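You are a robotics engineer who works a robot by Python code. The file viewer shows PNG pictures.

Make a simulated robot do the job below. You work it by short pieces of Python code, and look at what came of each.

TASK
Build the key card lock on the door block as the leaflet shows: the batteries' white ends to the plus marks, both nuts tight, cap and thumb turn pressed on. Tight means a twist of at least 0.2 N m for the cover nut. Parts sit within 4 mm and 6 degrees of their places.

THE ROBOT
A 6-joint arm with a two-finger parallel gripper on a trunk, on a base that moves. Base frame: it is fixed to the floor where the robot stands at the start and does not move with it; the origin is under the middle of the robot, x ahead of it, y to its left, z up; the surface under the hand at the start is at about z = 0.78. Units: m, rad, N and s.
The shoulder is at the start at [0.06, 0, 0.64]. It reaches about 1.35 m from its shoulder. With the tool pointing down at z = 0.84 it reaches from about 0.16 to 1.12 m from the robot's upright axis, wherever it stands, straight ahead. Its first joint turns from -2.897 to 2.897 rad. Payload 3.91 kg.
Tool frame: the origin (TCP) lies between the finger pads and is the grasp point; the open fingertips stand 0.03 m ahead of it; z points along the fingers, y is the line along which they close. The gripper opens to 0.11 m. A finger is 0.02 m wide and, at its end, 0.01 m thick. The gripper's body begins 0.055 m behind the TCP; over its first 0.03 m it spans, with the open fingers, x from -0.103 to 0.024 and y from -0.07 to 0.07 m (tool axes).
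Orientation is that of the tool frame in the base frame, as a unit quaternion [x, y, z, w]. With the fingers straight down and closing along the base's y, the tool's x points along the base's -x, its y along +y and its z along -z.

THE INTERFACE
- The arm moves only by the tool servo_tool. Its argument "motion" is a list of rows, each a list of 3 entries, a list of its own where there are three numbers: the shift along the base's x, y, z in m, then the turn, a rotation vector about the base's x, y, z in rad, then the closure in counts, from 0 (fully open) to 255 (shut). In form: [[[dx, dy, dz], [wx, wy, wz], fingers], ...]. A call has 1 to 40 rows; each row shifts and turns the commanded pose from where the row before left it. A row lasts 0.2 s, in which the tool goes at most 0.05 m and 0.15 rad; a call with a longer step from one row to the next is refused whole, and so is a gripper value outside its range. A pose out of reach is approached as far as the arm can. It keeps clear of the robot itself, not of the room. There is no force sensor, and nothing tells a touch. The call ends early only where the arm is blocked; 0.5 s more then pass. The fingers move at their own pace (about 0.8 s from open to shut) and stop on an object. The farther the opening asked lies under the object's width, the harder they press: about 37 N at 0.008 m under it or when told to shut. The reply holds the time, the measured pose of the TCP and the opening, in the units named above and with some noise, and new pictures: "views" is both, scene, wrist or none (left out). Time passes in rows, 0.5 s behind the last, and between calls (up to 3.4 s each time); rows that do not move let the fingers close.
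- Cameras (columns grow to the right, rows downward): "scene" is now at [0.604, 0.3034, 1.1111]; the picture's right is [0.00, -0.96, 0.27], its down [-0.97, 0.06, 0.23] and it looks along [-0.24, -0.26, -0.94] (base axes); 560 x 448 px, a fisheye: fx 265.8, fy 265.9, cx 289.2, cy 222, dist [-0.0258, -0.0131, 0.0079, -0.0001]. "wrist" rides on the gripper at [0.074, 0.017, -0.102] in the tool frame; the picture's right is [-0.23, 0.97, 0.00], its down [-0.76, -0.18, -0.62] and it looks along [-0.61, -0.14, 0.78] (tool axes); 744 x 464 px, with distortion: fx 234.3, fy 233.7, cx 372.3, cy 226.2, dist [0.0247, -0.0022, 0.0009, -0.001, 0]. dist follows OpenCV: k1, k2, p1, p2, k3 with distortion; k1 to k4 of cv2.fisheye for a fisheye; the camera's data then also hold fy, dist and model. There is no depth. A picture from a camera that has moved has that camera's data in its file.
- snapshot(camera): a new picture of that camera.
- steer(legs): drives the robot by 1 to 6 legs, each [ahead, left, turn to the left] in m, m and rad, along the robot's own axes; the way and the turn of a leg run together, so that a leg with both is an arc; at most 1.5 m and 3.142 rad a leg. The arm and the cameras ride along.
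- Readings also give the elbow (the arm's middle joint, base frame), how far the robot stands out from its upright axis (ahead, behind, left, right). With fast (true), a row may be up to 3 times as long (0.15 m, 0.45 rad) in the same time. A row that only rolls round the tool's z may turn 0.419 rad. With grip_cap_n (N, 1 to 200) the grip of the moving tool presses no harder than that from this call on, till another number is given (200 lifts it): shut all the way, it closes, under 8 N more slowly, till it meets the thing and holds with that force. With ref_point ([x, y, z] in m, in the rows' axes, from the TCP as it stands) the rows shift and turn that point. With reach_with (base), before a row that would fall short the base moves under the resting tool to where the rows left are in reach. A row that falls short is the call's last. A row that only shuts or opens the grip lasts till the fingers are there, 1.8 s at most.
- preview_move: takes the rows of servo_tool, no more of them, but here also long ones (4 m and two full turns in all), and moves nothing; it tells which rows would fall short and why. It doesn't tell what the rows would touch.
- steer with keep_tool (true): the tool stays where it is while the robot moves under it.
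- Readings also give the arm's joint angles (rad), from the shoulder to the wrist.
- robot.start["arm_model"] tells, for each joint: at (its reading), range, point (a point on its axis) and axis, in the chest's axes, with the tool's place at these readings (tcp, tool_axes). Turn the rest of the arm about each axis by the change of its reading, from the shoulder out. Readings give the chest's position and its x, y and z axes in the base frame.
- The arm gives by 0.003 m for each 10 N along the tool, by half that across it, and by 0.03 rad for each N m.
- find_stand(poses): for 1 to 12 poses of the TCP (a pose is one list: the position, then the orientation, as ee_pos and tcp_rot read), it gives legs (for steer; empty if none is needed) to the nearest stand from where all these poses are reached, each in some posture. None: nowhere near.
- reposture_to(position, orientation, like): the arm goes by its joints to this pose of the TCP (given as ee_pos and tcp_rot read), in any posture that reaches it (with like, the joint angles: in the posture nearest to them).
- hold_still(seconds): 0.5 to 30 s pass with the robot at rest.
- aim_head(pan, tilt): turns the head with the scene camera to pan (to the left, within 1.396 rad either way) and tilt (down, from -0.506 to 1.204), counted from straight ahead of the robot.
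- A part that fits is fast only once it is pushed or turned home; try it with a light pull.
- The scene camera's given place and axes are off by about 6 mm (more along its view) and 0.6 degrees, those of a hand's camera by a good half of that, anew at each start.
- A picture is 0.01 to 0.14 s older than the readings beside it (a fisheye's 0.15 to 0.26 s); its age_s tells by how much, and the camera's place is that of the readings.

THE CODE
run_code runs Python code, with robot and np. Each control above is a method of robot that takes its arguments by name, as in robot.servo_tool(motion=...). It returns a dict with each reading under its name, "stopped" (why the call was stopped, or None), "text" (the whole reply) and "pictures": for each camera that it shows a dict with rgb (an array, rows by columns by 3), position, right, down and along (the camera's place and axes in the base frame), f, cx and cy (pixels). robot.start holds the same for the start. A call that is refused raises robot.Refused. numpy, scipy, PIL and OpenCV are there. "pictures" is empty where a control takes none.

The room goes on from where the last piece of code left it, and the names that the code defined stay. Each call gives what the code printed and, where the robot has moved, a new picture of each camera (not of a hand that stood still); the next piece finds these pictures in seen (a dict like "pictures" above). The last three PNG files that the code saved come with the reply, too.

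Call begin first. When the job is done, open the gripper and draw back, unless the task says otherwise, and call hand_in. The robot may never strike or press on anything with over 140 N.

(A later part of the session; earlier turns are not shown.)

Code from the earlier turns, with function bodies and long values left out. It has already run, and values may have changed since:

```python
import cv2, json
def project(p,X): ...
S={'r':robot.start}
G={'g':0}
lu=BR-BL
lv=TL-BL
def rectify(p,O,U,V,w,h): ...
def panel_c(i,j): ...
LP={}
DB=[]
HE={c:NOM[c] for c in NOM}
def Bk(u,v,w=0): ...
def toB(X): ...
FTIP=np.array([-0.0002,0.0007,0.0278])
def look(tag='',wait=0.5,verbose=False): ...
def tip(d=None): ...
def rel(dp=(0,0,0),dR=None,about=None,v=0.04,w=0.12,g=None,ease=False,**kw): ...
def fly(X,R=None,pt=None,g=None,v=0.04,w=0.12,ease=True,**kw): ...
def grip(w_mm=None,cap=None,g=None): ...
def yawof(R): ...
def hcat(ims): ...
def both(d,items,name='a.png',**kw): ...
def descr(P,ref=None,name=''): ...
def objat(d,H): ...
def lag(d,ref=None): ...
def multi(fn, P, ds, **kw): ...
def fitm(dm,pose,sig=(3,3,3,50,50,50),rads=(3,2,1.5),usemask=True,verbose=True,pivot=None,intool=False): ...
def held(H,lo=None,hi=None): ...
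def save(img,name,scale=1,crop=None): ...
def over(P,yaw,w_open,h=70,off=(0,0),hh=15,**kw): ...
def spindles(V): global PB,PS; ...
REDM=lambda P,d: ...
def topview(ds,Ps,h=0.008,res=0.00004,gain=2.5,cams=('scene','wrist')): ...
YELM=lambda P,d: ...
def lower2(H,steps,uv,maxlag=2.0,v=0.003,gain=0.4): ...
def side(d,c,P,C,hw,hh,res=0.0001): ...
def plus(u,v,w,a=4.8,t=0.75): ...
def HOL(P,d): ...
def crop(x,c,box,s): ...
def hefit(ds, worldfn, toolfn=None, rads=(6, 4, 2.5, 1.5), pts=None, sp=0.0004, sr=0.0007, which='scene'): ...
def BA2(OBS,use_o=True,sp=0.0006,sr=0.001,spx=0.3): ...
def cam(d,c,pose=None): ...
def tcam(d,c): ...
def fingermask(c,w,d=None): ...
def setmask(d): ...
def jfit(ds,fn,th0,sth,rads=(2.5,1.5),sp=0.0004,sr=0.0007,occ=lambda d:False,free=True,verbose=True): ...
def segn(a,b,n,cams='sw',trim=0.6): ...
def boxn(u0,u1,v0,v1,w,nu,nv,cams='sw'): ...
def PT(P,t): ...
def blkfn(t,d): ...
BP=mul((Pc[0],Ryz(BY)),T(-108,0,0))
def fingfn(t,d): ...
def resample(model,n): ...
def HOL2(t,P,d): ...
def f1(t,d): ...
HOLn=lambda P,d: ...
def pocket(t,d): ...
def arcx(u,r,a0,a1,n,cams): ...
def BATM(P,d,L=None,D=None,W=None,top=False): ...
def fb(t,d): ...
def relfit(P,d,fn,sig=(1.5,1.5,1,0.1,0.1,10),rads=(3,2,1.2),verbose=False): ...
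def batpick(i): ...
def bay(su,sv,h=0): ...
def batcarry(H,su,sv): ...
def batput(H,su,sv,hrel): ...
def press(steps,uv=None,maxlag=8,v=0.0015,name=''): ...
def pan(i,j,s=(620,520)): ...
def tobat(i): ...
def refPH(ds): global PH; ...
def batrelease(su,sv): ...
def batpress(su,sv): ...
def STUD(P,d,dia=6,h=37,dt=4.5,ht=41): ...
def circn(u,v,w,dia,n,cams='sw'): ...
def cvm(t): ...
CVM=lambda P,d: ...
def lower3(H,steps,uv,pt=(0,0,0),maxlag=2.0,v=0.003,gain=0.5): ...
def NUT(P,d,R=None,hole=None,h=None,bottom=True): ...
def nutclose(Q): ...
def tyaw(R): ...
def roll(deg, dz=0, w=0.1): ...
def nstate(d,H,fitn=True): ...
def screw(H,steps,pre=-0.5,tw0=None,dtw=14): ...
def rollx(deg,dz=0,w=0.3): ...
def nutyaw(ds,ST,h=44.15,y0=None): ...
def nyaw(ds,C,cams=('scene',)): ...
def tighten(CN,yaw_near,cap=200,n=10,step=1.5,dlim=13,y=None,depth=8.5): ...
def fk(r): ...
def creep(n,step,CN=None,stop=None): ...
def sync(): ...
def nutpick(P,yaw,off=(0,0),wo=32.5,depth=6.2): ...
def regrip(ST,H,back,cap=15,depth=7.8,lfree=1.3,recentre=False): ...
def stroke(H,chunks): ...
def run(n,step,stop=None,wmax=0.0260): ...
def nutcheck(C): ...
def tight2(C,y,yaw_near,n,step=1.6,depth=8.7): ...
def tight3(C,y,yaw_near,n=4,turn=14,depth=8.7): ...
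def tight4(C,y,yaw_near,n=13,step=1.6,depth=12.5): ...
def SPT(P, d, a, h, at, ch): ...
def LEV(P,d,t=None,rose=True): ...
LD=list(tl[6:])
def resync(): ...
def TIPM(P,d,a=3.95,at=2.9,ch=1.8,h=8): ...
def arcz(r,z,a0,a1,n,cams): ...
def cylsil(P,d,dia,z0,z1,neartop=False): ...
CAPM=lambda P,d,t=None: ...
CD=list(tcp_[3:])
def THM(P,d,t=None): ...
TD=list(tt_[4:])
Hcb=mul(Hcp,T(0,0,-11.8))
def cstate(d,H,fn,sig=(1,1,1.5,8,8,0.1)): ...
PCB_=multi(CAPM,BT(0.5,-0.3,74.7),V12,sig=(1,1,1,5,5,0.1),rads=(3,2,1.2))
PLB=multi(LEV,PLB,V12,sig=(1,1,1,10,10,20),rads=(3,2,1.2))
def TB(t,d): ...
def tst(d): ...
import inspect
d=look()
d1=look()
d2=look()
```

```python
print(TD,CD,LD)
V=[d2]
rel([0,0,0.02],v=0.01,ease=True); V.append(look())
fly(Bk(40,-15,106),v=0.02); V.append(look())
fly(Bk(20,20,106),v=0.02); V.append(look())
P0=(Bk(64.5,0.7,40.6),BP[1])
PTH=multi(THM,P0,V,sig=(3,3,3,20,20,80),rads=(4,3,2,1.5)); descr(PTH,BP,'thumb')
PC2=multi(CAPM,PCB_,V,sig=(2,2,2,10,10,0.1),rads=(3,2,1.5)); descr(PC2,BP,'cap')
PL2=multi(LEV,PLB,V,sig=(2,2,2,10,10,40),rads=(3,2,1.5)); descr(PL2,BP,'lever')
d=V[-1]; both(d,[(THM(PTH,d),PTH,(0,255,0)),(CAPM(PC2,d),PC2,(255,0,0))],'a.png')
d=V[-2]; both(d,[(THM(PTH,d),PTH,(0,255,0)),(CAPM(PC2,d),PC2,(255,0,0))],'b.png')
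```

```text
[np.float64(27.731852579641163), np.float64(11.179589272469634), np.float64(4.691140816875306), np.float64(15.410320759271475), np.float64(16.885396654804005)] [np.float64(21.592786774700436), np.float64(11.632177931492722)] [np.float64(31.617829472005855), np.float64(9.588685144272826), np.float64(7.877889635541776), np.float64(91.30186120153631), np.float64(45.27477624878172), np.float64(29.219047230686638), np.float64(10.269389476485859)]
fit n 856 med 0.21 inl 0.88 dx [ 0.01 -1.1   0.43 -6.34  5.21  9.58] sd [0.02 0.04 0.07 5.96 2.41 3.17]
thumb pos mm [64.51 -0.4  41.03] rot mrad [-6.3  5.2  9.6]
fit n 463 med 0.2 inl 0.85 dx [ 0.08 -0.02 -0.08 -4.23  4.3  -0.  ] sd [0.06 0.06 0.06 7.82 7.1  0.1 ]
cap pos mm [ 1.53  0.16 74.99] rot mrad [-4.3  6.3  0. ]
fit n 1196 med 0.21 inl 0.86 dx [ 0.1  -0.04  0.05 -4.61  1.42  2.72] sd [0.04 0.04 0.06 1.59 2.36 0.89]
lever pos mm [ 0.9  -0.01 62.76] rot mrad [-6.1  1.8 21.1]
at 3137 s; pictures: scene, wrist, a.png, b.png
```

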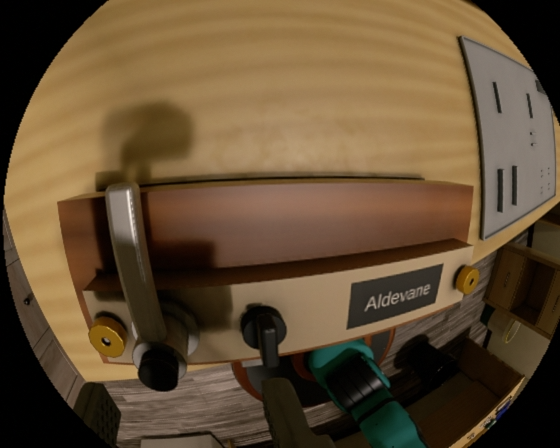

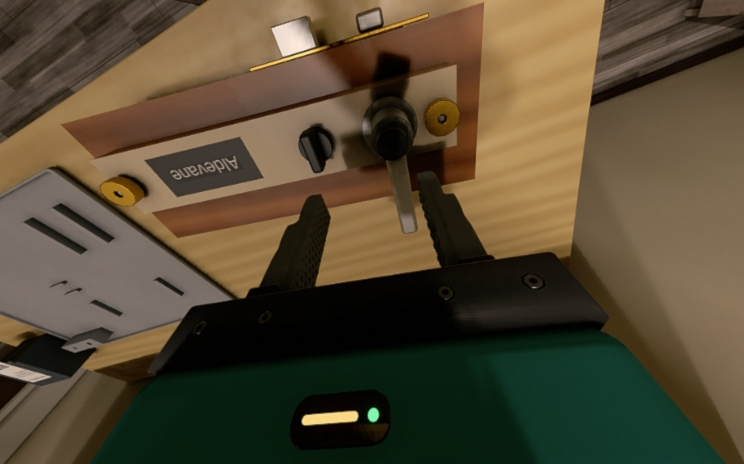

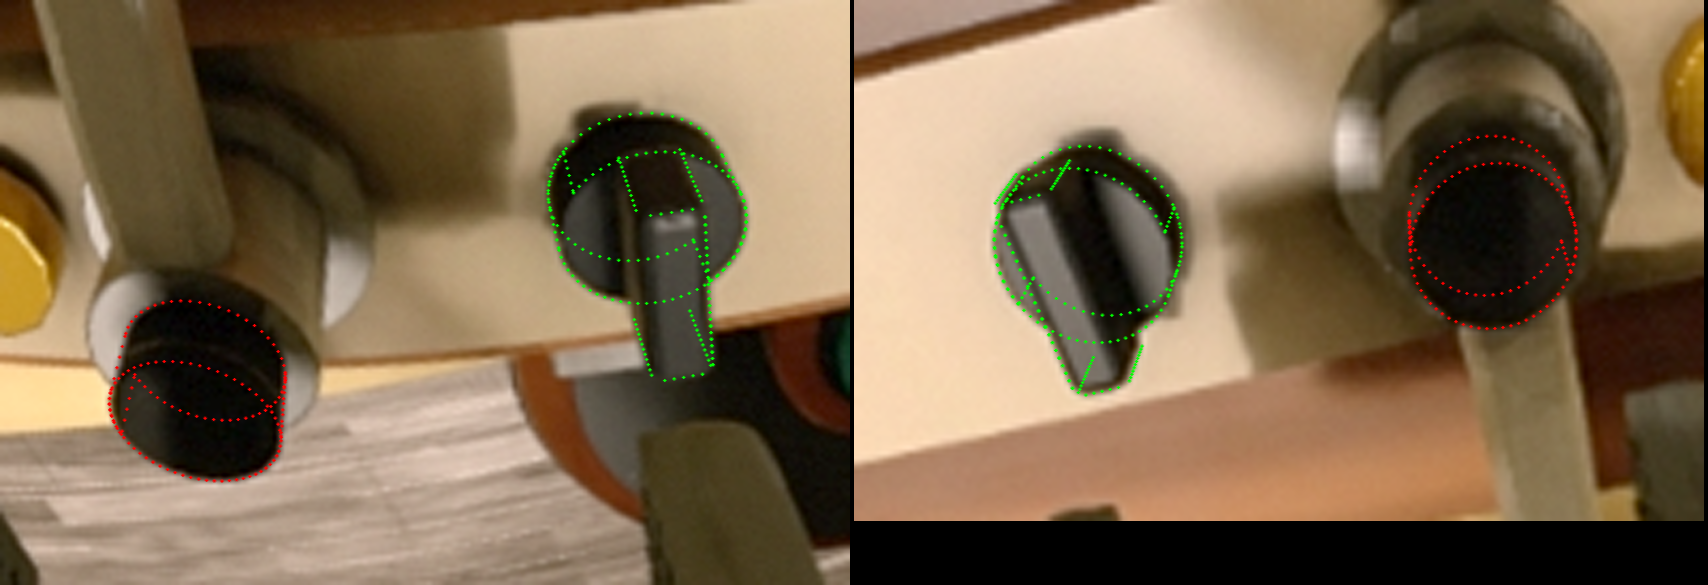

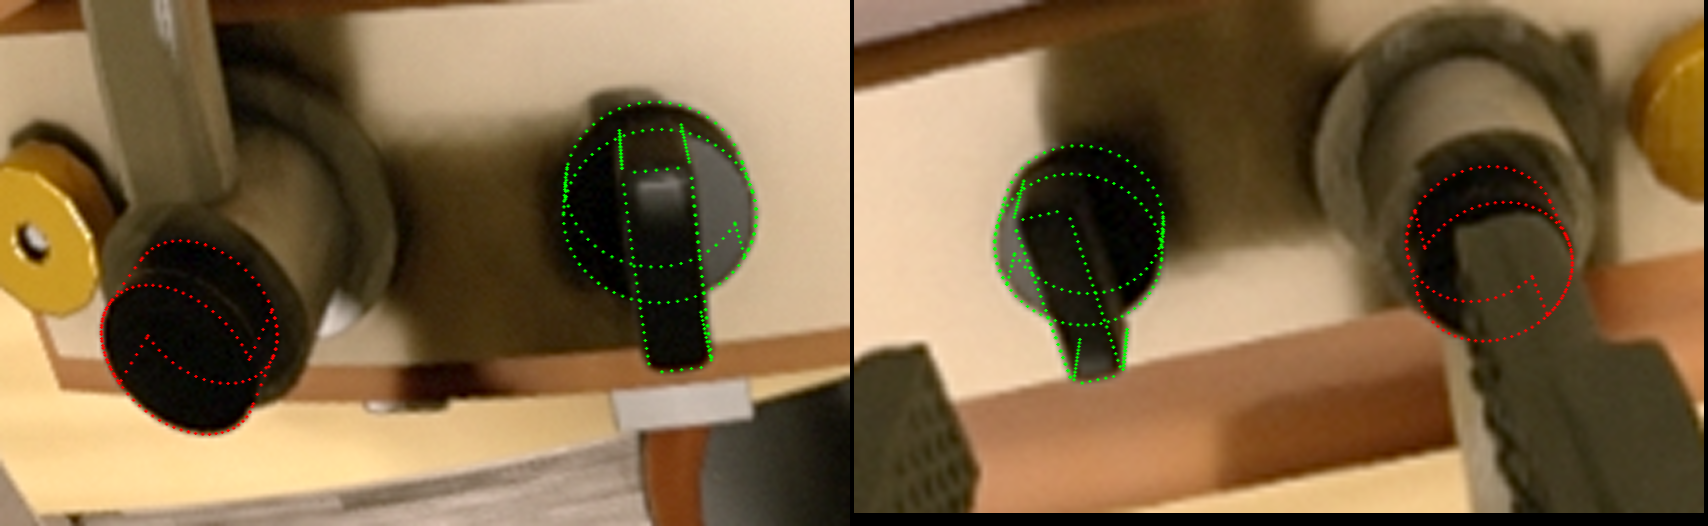

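```python
for i,x in enumerate(DB):
    if i>1480 and 'pose' in x and i%3==0:
        t=toB(tip(x)); print(i,round(x['r'].get('t',x['r'].get('time',0)),0),t.round(0),round(yawof(x['pose'][1]),0),x['r']['grip_width'],x['tag'])
print([(i,x['tag']) for i,x in enumerate(DB) if x['tag']][:80])
```

```text
1482 2816.0 [870. 222. -36.] -153.0 0.0309 
1485 2834.0 [ 1.  0. 96.] 99.0 0.0309 
1488 2838.0 [ 1. -0. 96.] 99.0 0.0309 
1491 2840.0 [ 1.  0. 96.] 99.0 0.0309 
1494 2844.0 [ 0.  1. 89.] 99.0 0.0309 
1497 2847.0 [ 1. -0. 85.] 99.0 0.0309 
1500 2850.0 [ 2. -0. 80.] 99.0 0.0309 
1503 2854.0 [ 1. -1. 71.] 99.0 0.0309 
1506 2858.0 [-0.  1. 61.] 99.0 0.0309 
1509 2861.0 [ 1. -0. 54.] 99.0 0.0309 
1512 2864.0 [ 0.  1. 49.] 99.0 0.0309 
1515 2867.0 [ 1. -1. 48.] 98.0 0.0309 
1518 2872.0 [-1. -0. 92.] 99.0 0.0391 
1521 2882.0 [ 4.  1. 97.] 19.0 0.06 
1524 2894.0 [614. 109. -18.] 109.0 0.06 
1527 2903.0 [610. 177. -17.] 29.0 0.06 
1530 2918.0 [869. 299.  -8.] 169.0 0.0341 
1533 2926.0 [893. 328. -64.] -161.0 0.0287 
1536 2930.0 [893. 328. -65.] -161.0 0.0287 
1539 2934.0 [892. 327. -74.] -161.0 0.0287 
1542 2938.0 [893. 327. -81.] -161.0 0.0287 
1545 2940.0 [891. 328. -79.] -161.0 0.0287 
1548 2950.0 [769. 181. 118.] 139.0 0.0205 
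1551 2963.0 [ 1.  0. 79.] 99.0 0.0205 
1554 2966.0 [ 1. -0. 79.] 99.0 0.0205 
1557 2968.0 [ 2. -0. 79.] 99.0 0.0205 
1560 2972.0 [ 1. -0. 75.] 99.0 0.0205 
1563 2975.0 [ 2. -0. 72.] 99.0 0.0205 
1566 2978.0 [ 0.  0. 69.] 99.0 0.0205 
1569 2980.0 [ 1. -1. 66.] 99.0 0.0205 
1572 2983.0 [ 0.  0. 66.] 99.0 0.0205 
1575 2987.0 [ 0. -0. 67.] 99.0 0.0205 
1578 2990.0 [-0.  0. 68.] 99.0 0.0205 
1581 2992.0 [ 0. -1. 68.] 99.0 0.0205 
1584 2995.0 [ 1. -0. 68.] 99.0 0.0205 
1587 2998.0 [ 1. -0. 69.] 99.0 0.0205 
1590 3001.0 [ 1.  0. 69.] 99.0 0.0205 
1593 3005.0 [ 1.  0. 66.] 99.0 0.0205 
1596 3007.0 [ 1. -0. 66.] 99.0 0.0205 
1599 3014.0 [  1. -55. 107.] 99.0 0.0503 
1602 3025.0 [65.  8. 71.] 99.0 0.0503 
1605 3039.0 [608. 175. -44.] 141.0 0.0196 
1608 3042.0 [610. 176. -48.] 141.0 0.0196 
1611 3047.0 [609. 175. -69.] 141.0 0.0196 
1614 3052.0 [610. 175. -18.] 141.0 0.0087 
1617 3063.0 [ 89. -21. 124.] 99.0 0.0087 
1620 3070.0 [66. 37. 83.] 99.0 0.0087 
1623 3075.0 [64. -0. 59.] 99.0 0.0087 
1626 3078.0 [65. -1. 59.] 99.0 0.0087 
1629 3081.0 [65.  0. 56.] 99.0 0.0087 
1632 3084.0 [66. -1. 52.] 99.0 0.0087 
1635 3087.0 [66. -0. 50.] 99.0 0.0087 
1638 3090.0 [65. -0. 47.] 99.0 0.0087 
1641 3093.0 [65. -0. 45.] 99.0 0.0087 
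1644 3095.0 [65.  0. 43.] 99.0 0.0087 
1647 3098.0 [65.  0. 43.] 99.0 0.0087 
1650 3102.0 [65.  0. 43.] 99.0 0.0087 
1653 3105.0 [64. -0. 43.] 99.0 0.0087 
1656 3108.0 [64.  0. 43.] 99.0 0.0087 
1659 3111.0 [64.  0. 43.] 99.0 0.0087 
1662 3113.0 [64. -0. 43.] 99.0 0.0087 
1665 3116.0 [65. -0. 43.] 99.0 0.0087 
1668 3120.0 [65. -0. 43.] 99.0 0.0087 
1671 3123.0 [65. -1. 43.] 99.0 0.0087 
1674 3131.0 [64. -0. 87.] 99.0 0.0598 
1677 3137.0 [ 21.  18. 107.] 99.0 0.0598 
[(1, 'cal'), (2, 'cal'), (3, 'cal'), (4, 'cal'), (5, 'cal'), (6, 'cal'), (7, 'cal'), (8, 'cal'), (9, 'cal'), (10, 'cal'), (11, 'cal'), (12, 'cal'), (13, 'cal'), (14, 'cal'), (15, 'cal'), (16, 'cal'), (17, 'blk'), (18, 'blk'), (19, 'blk'), (20, 'blk'), (21, 'blk'), (22, 'blk'), (23, 'blk'), (24, 'blk'), (25, 'finger'), (26, 'finger'), (27, 'finger'), (28, 'finger'), (29, 'finger')]
at 3137 s; pictures: none, as the robot has not moved
```

```python
def cropat(d,c,X,r=0.03,size=450,gain=1.3):
    p=cam(d,c); uv=project(p,np.array([X]))[0]; L=np.linalg.norm(X-p['position']); h=int(max(12,r*p['f']/L))
    im=cv2.getRectSubPix(p['rgb'],(2*h,2*h),(float(uv[0]),float(uv[1])))
    im=np.clip(255*(im/255.)**0.7*gain,0,255).astype(np.uint8)
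    return cv2.resize(im,(size,size),interpolation=cv2.INTER_CUBIC)
rows=[]
for c in HE:
    rows.append(hcat([cropat(DB[i],c,Bk(1,0,62),0.028) for i in (1478,1519,1521,1551) if 'pose' in DB[i]]))
save(np.vstack(rows),'a.png')
rows=[]
for c in HE:
    rows.append(hcat([cropat(DB[i],c,Bk(64.5,0,35),0.025) for i in (1600,1602,1620,1623)]))
save(np.vstack(rows),'b.png')
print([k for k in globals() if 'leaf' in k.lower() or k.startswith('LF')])
```

```text
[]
at 3137 s; pictures: a.png, b.png
```

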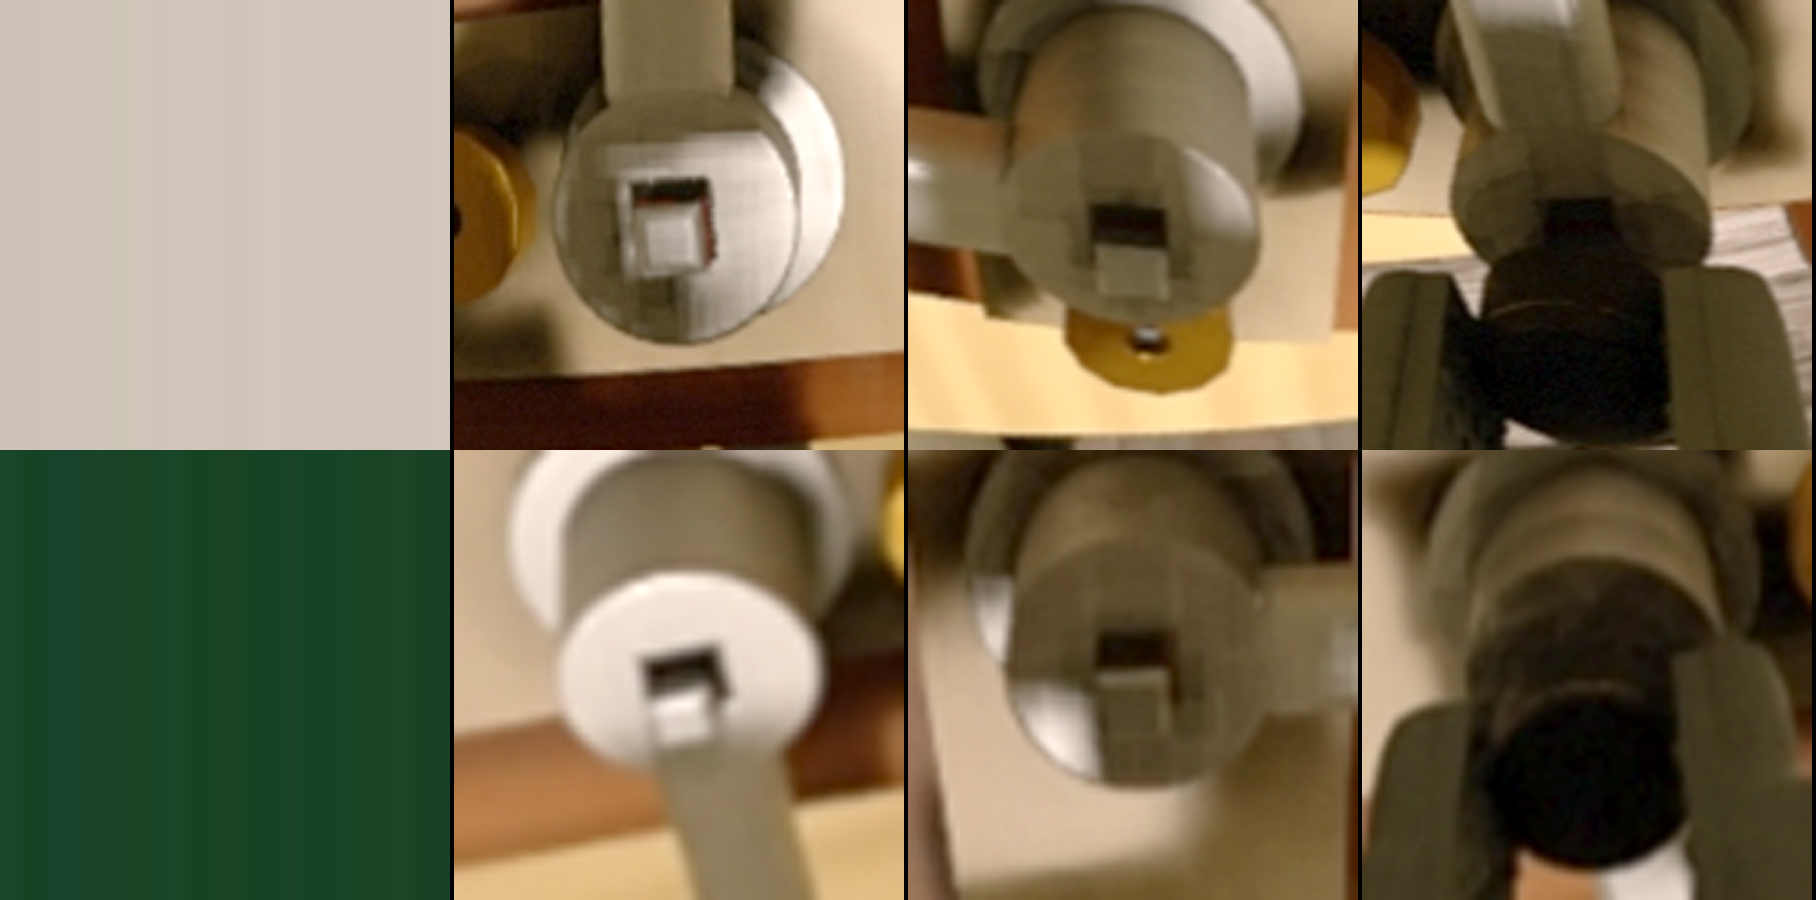

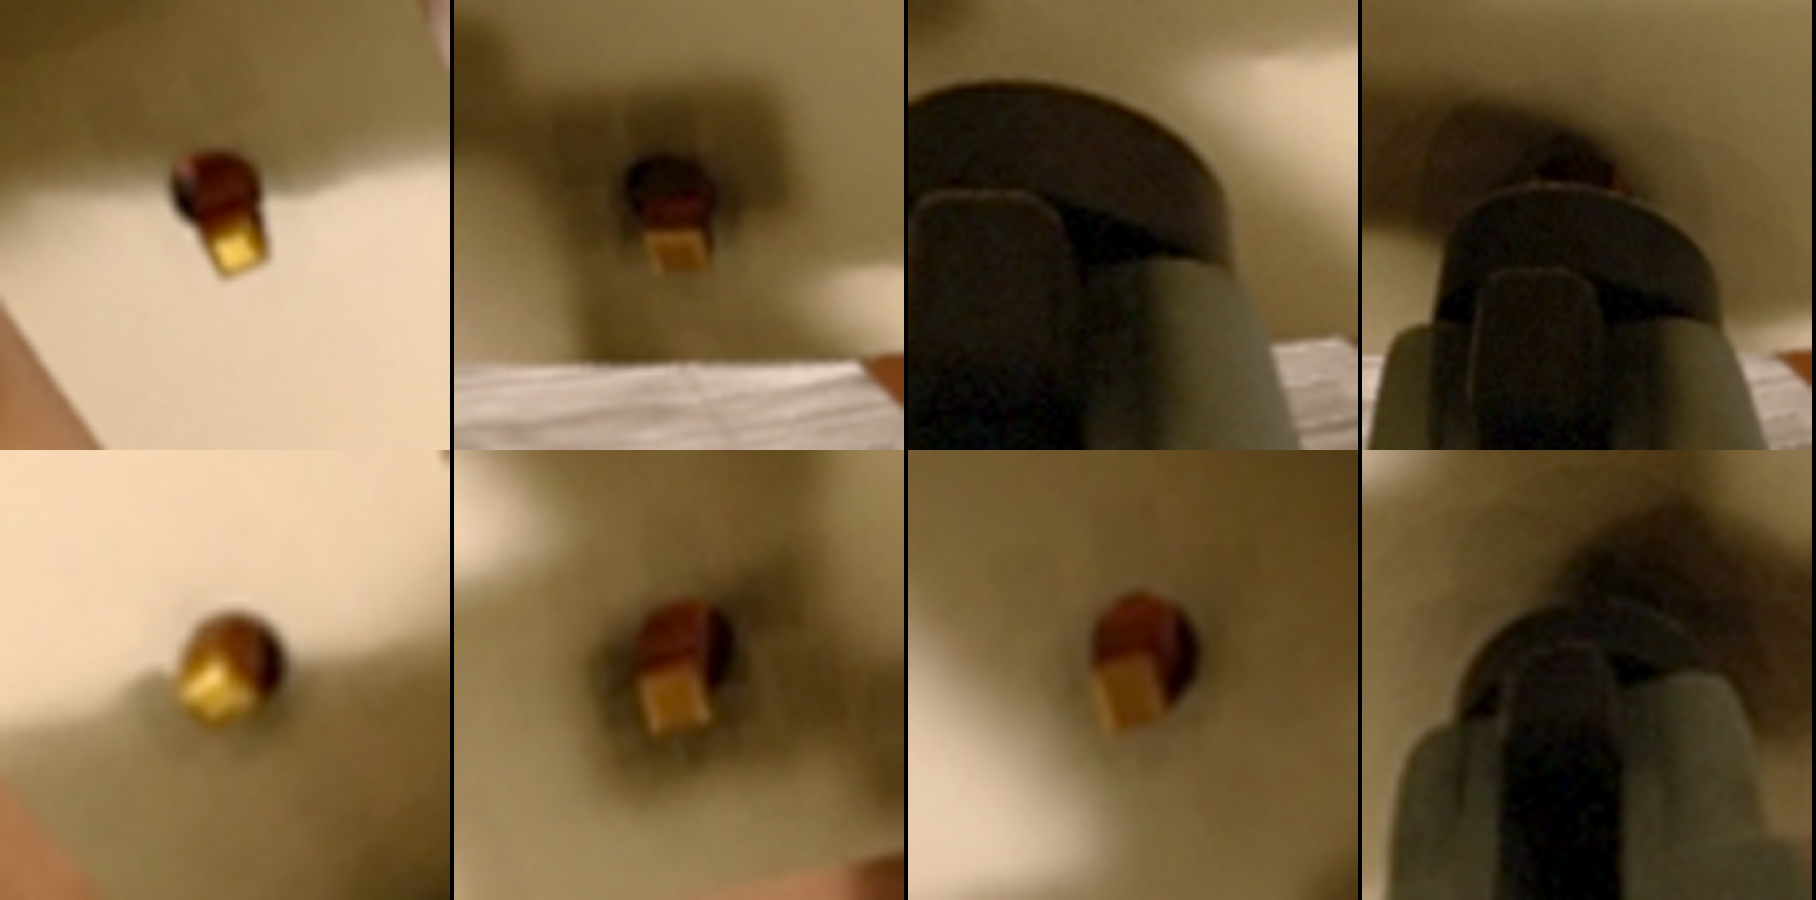

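```python
def thumb(i,c='wrist',w=310):
    im=DB[i][c]['rgb']; im=cv2.resize(im,(w,int(w*464/744)),interpolation=cv2.INTER_AREA).copy(); cv2.putText(im,str(i),(3,16),0,0.55,(255,0,0),2); return im
ids=[0,3,8,13,17,20,24]+list(range(29,75,2))
save(np.vstack([hcat([thumb(i) for i in ids[k:k+6]]) for k in range(0,30,6)]),'a.png')
save(hcat([robot.start['pictures'][c]['rgb'] for c in HE]),'b.png',1.4)
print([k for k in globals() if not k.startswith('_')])
```

```text
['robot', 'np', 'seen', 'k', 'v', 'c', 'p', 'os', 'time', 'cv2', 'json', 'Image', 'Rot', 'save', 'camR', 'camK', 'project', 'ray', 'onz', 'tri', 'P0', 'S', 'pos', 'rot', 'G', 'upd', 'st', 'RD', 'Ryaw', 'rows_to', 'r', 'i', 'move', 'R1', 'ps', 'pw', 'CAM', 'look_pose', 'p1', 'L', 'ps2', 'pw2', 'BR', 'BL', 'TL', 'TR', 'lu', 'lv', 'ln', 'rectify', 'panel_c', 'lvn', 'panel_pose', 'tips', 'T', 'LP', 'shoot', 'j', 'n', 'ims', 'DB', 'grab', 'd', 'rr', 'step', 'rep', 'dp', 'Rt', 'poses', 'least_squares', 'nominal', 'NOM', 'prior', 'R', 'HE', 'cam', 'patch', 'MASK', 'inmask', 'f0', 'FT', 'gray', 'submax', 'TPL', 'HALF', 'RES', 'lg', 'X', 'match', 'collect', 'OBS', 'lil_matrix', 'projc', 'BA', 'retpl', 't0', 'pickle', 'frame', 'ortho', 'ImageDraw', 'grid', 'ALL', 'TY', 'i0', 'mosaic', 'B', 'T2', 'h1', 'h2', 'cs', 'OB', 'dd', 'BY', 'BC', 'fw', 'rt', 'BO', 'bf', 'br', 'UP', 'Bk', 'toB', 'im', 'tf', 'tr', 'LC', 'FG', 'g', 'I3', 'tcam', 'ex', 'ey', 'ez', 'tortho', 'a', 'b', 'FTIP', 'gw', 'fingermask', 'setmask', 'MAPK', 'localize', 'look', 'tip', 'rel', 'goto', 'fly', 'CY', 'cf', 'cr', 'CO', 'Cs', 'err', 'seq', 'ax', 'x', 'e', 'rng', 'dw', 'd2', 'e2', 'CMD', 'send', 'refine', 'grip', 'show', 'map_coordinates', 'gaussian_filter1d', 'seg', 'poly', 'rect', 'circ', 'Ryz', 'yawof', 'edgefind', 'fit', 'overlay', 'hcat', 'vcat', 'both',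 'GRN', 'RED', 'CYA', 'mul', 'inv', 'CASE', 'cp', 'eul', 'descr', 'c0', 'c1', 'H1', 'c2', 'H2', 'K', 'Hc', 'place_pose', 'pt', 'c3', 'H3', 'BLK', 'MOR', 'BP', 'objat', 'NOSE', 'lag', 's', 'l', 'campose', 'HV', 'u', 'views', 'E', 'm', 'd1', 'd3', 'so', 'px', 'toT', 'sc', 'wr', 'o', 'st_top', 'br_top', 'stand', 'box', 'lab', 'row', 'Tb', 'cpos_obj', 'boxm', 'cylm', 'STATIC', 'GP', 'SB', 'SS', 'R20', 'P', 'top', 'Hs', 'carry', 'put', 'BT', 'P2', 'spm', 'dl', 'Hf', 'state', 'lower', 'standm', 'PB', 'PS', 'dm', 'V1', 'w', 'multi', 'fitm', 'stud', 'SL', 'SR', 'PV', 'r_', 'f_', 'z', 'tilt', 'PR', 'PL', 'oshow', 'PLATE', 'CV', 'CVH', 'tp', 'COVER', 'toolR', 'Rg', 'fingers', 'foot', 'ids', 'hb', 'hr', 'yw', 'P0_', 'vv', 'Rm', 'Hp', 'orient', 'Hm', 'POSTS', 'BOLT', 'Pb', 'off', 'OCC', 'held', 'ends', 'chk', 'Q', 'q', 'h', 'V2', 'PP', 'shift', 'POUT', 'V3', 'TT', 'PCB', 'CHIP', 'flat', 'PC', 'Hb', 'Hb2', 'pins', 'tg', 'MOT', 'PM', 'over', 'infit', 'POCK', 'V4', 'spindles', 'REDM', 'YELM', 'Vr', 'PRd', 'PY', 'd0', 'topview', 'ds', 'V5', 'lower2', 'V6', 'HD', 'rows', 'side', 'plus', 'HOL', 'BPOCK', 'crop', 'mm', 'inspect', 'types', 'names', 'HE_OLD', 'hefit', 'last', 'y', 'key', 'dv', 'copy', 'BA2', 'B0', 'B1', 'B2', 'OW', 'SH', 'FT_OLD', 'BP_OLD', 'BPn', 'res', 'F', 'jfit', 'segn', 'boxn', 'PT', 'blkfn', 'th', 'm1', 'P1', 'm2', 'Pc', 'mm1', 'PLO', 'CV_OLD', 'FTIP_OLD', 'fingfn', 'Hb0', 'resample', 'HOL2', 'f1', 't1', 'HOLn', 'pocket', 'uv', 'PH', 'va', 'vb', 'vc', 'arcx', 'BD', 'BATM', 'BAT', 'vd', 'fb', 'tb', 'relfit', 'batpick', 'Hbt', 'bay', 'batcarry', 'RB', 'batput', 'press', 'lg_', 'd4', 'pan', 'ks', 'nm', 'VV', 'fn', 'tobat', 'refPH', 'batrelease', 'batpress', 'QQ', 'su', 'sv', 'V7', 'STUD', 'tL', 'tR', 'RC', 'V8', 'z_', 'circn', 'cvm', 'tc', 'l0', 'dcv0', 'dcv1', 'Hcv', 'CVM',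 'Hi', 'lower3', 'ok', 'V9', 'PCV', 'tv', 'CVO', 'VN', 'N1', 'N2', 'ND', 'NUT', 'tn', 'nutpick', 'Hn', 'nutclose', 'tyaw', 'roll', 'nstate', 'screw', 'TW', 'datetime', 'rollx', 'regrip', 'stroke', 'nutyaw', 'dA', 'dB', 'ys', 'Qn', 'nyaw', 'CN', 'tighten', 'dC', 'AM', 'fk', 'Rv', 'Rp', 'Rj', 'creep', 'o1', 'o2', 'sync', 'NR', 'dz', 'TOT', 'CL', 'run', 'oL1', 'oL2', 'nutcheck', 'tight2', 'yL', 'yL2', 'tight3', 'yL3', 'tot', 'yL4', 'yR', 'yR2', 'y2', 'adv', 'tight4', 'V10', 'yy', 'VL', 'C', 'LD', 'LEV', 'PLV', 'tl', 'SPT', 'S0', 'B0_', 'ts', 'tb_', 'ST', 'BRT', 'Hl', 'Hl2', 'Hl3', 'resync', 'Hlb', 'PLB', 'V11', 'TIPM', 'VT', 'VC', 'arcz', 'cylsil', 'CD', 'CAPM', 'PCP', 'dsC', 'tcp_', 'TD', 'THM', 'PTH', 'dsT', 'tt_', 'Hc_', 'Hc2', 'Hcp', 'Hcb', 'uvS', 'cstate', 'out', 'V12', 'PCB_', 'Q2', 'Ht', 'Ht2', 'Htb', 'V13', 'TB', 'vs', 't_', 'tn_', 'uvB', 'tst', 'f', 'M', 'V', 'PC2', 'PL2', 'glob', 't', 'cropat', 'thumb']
at 3137 s; pictures: a.png, b.png
```

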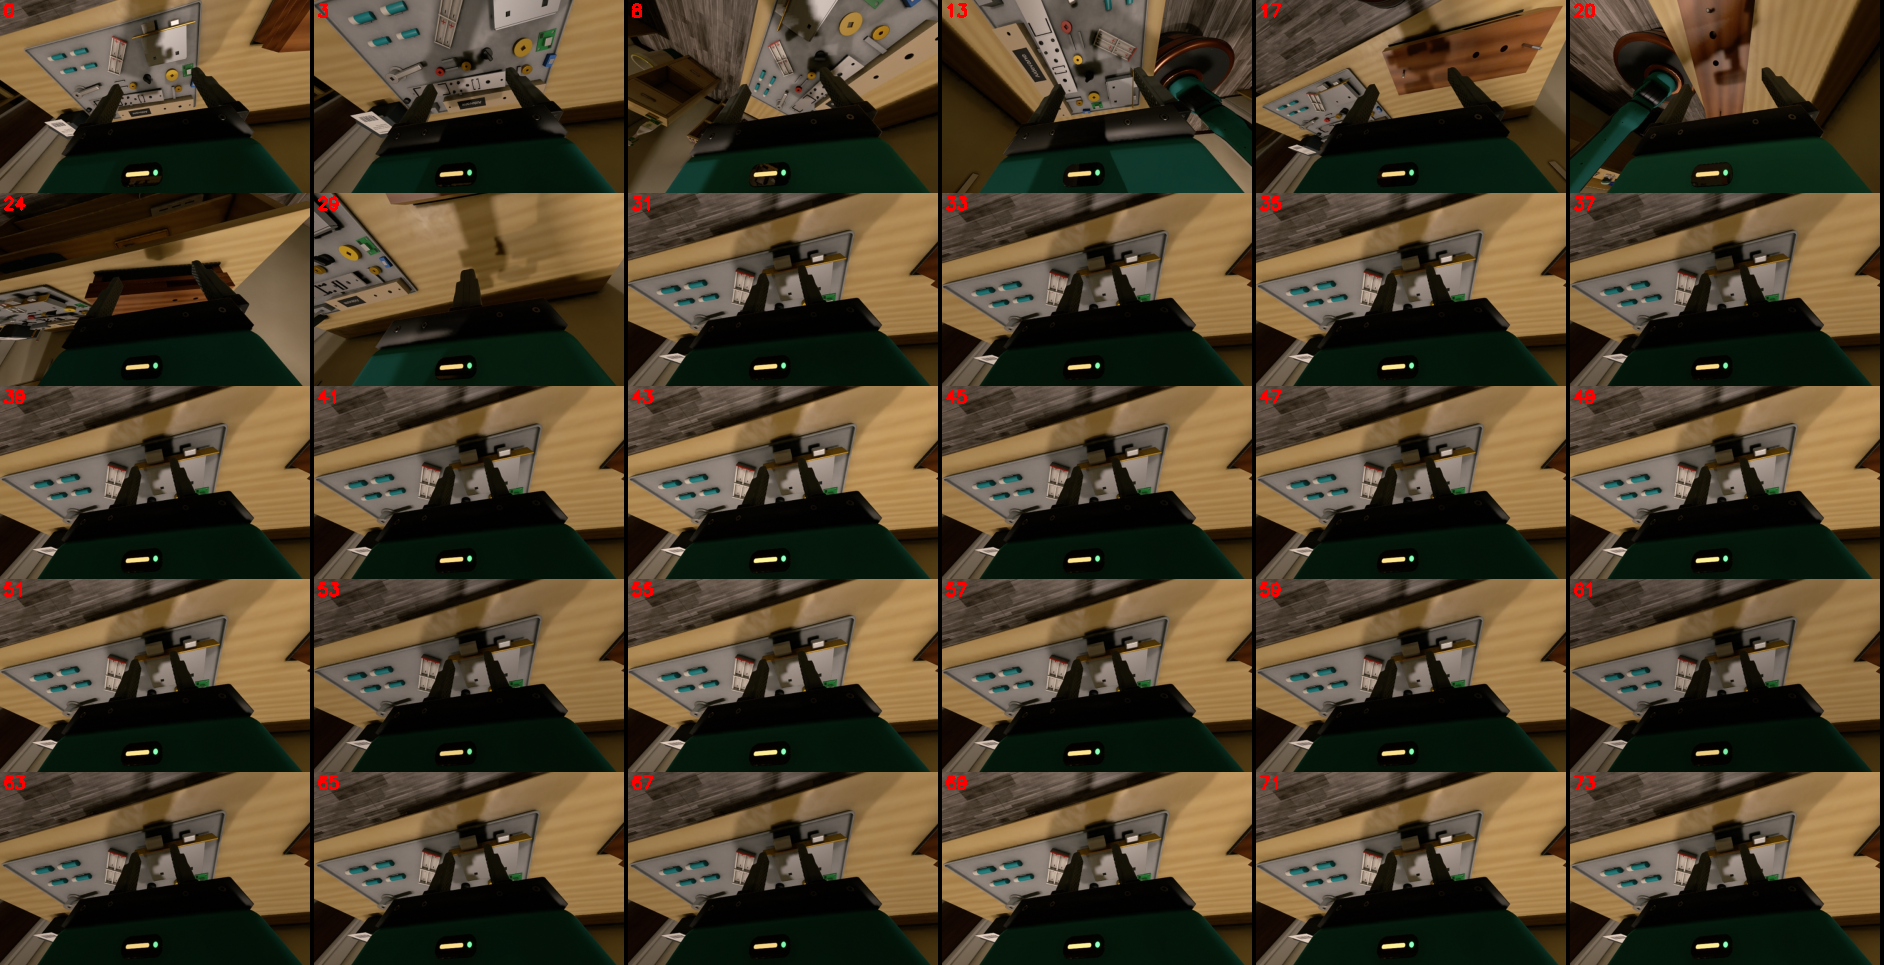

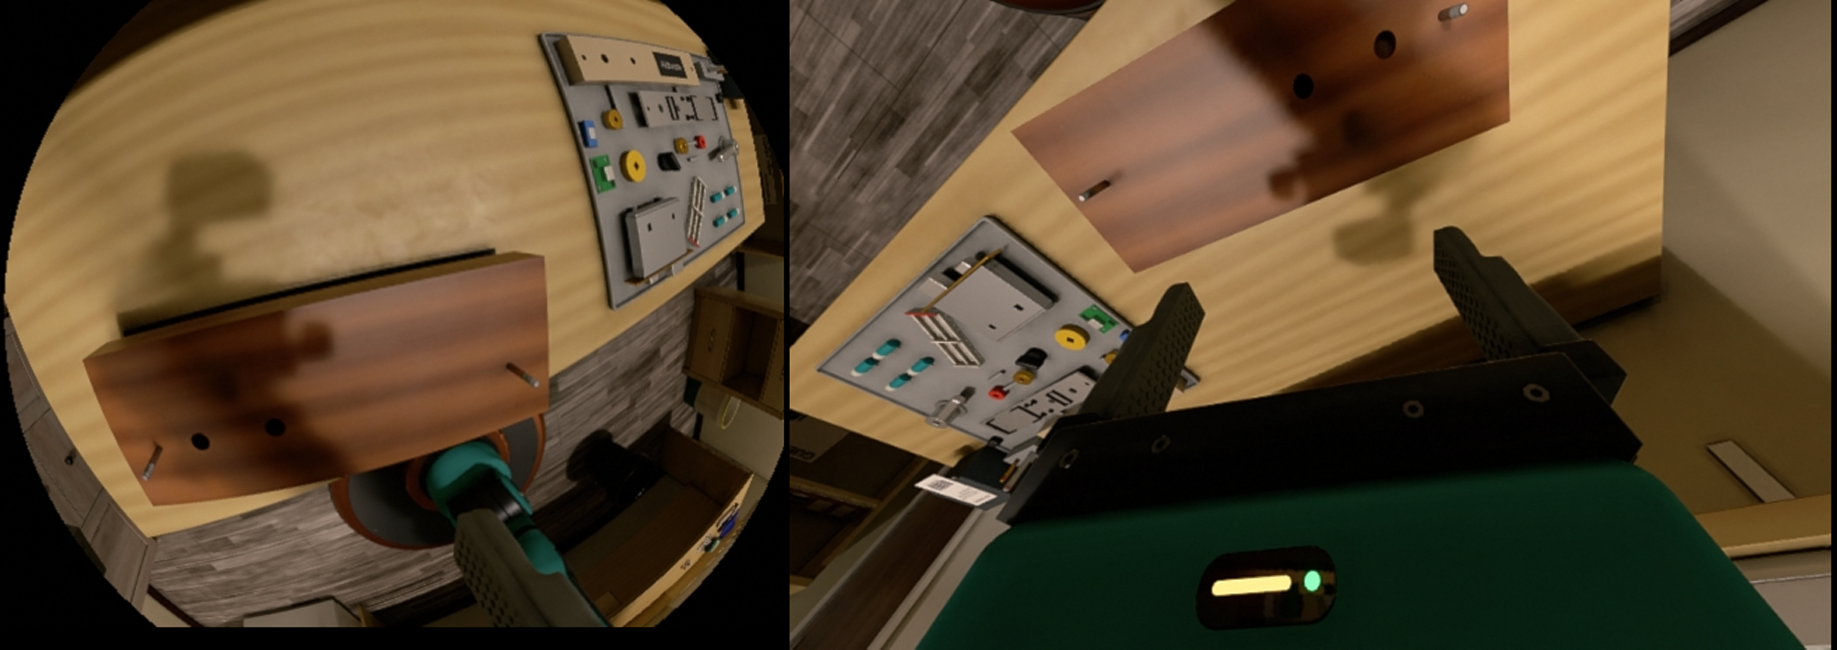

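```python
def pan_(i,j,w=620,h=700):
    c=panel_c(i,j); return rectify(LP[i,j],c-lu*0.14+lv*0.165,lu*0.28,-lv*0.33,w,h)
save(hcat([pan_(2,0),pan_(2,1),pan_(2,2)]),'a.png')
save(hcat([pan_(0,0),pan_(0,1),pan_(2,3)]),'b.png')
```

```text
at 3137 s; pictures: a.png, b.png
```

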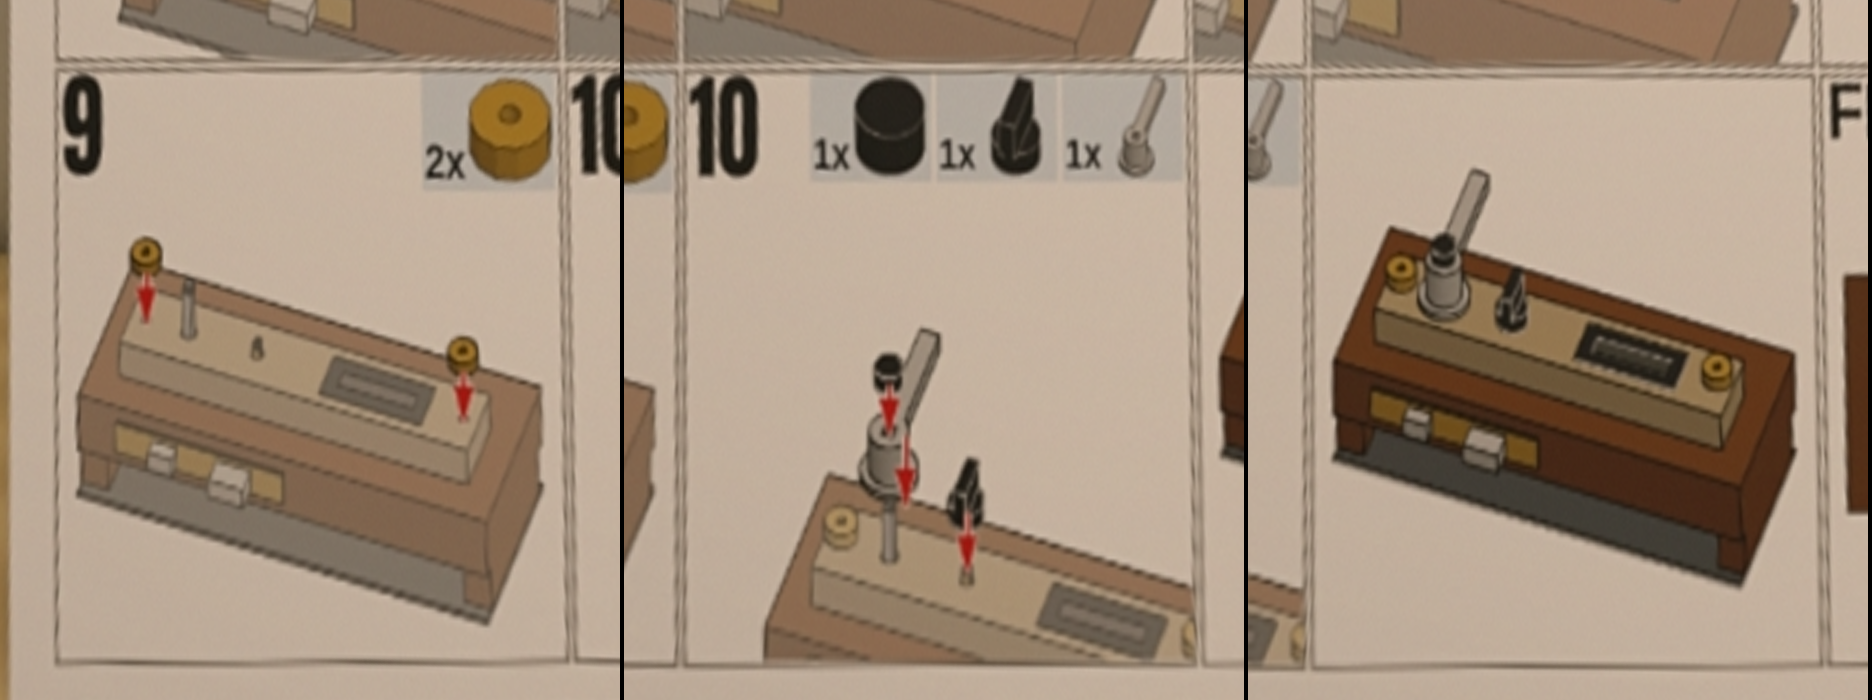

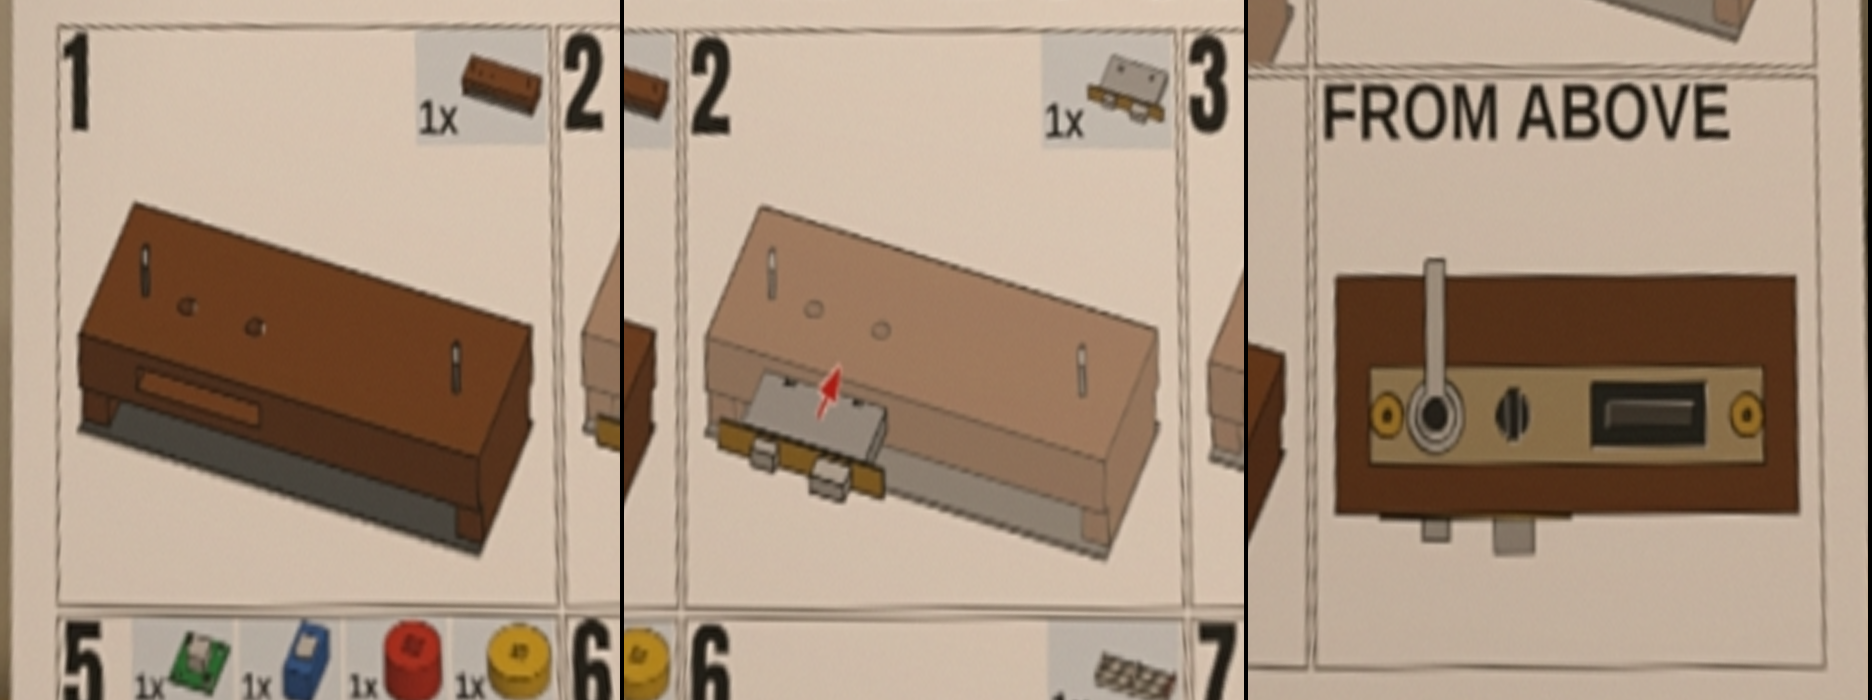

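```python
print(DB[1570].keys(), DB[1570]['r'].keys())
for i in range(1556,1599):
    x=DB[i]
    if 'pose' not in x: continue
    r_=x['r']; print(i, toB(tip(x)).round(2), 'reading z-vis z %.2f'%((r_['ee_pos'][2]-x['pose'][0][2])*1000), 'cap',toB(objat(x,Hcb)[0]).round(2))
```

```text
dict_keys(['scene', 'wrist', 'r', 'tag', 'pose', 'nloc']) dict_keys(['stopped', 't', 'ee_pos', 'tcp_rot', 'grip_width', 'joint angles', 'elbow', 'robot x, y, heading', 'stands out', 'chest position', 'chest axes', 'head pan, tilt'])
1556 [ 1.79 -0.13 79.29] reading z-vis z -0.80 cap [ 1.82 -0.24 76.03]
1557 [ 1.79 -0.11 79.29] reading z-vis z -0.81 cap [ 1.82 -0.22 76.03]
1558 [ 1.11  0.12 78.55] reading z-vis z 0.33 cap [ 1.14  0.   75.3 ]
1559 [ 1.38 -0.74 76.99] reading z-vis z 0.10 cap [ 1.41 -0.86 73.73]
1560 [ 0.77 -0.44 75.17] reading z-vis z -0.18 cap [ 0.8  -0.56 71.91]
1561 [ 1.   -0.36 74.78] reading z-vis z 0.00 cap [ 1.03 -0.47 71.52]
1562 [ 1.3 -0.3 73.4] reading z-vis z 0.48 cap [ 1.32 -0.41 70.14]
1563 [ 1.5  -0.21 72.  ] reading z-vis z 0.79 cap [ 1.53 -0.32 68.74]
1564 [ 0.75 -0.11 71.63] reading z-vis z -0.05 cap [ 0.78 -0.22 68.38]
1565 [ 0.96 -0.03 70.28] reading z-vis z -0.70 cap [ 0.99 -0.14 67.03]
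1566 [ 0.48  0.22 68.58] reading z-vis z 0.10 cap [ 0.51  0.11 65.32]
1567 [ 0.66  0.3  67.19] reading z-vis z -0.20 cap [ 0.69  0.19 63.93]
1568 [ 0.9  -0.61 66.25] reading z-vis z 1.23 cap [ 0.93 -0.72 62.99]
1569 [ 1.11 -0.58 66.12] reading z-vis z 1.17 cap [ 1.14 -0.69 62.86]
1570 [ 1.12 -0.56 66.06] reading z-vis z 1.22 cap [ 1.14 -0.67 62.8 ]
1571 [ 1.14 -0.54 66.11] reading z-vis z 1.17 cap [ 1.16 -0.65 62.86]
1572 [ 0.21  0.17 66.08] reading z-vis z 0.11 cap [ 0.23  0.05 62.82]
1573 [ 0.39  0.06 66.06] reading z-vis z 0.13 cap [ 0.4  -0.05 62.8 ]
1574 [ 0.65 -0.33 66.47] reading z-vis z 0.12 cap [ 0.67 -0.44 63.21]
1575 [ 0.1  -0.08 66.5 ] reading z-vis z 0.09 cap [ 0.12 -0.2  63.24]
1576 [ 0.36  0.03 67.91] reading z-vis z -0.32 cap [ 0.39 -0.08 64.65]
1577 [-0.4   0.13 68.39] reading z-vis z -0.50 cap [-0.37  0.02 65.13]
1578 [-0.16  0.24 67.82] reading z-vis z -0.44 cap [-0.13  0.13 64.56]
1579 [-0.16  0.25 67.83] reading z-vis z -0.45 cap [-0.14  0.13 64.57]
1580 [ 0.08 -0.64 67.28] reading z-vis z 0.41 cap [ 0.11 -0.75 64.02]
1581 [ 0.29 -0.54 67.77] reading z-vis z 0.42 cap [ 0.32 -0.65 64.51]
1582 [ 0.47 -0.42 68.23] reading z-vis z 0.26 cap [ 0.5  -0.53 64.97]
1583 [ 0.48 -0.41 68.21] reading z-vis z 0.18 cap [ 0.5  -0.52 64.95]
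1584 [ 0.5  -0.41 68.23] reading z-vis z 0.26 cap [ 0.53 -0.52 64.97]
1585 [ 0.61 -0.32 67.66] reading z-vis z 0.63 cap [ 0.64 -0.43 64.4 ]
1586 [ 0.74 -0.23 67.16] reading z-vis z 0.62 cap [ 0.77 -0.35 63.9 ]
1587 [ 0.89 -0.03 69.12] reading z-vis z 0.67 cap [ 0.91 -0.14 65.86]
1588 [ 1.57  0.01 69.45] reading z-vis z -0.27 cap [ 1.58 -0.1  66.19]
1589 [ 1.53  0.13 69.85] reading z-vis z -0.27 cap [ 1.54  0.02 66.6 ]
1590 [ 1.42  0.22 69.43] reading z-vis z -0.24 cap [ 1.44  0.11 66.17]
1591 [ 1.38  0.3  68.97] reading z-vis z -0.28 cap [ 1.39  0.18 65.71]
1592 [ 1.35  0.36 68.51] reading z-vis z -0.23 cap [ 1.37  0.25 65.26]
1593 [ 1.36  0.39 66.46] reading z-vis z 1.53 cap [ 1.37  0.28 63.2 ]
1594 [ 0.76 -0.26 66.44] reading z-vis z -0.06 cap [ 0.78 -0.37 63.18]
1595 [ 0.99 -0.13 66.41] reading z-vis z -0.13 cap [ 1.01 -0.24 63.15]
1596 [ 1.3  -0.09 66.35] reading z-vis z -0.06 cap [ 1.31 -0.19 63.09]
1597 [ 1.39  0.13 66.42] reading z-vis z -0.03 cap [ 1.4   0.02 63.16]
1598 [ 0.32 -0.82 85.05] reading z-vis z 0.14 cap [ 0.34 -0.93 81.79]
at 3137 s; pictures: none, as the robot has not moved
```

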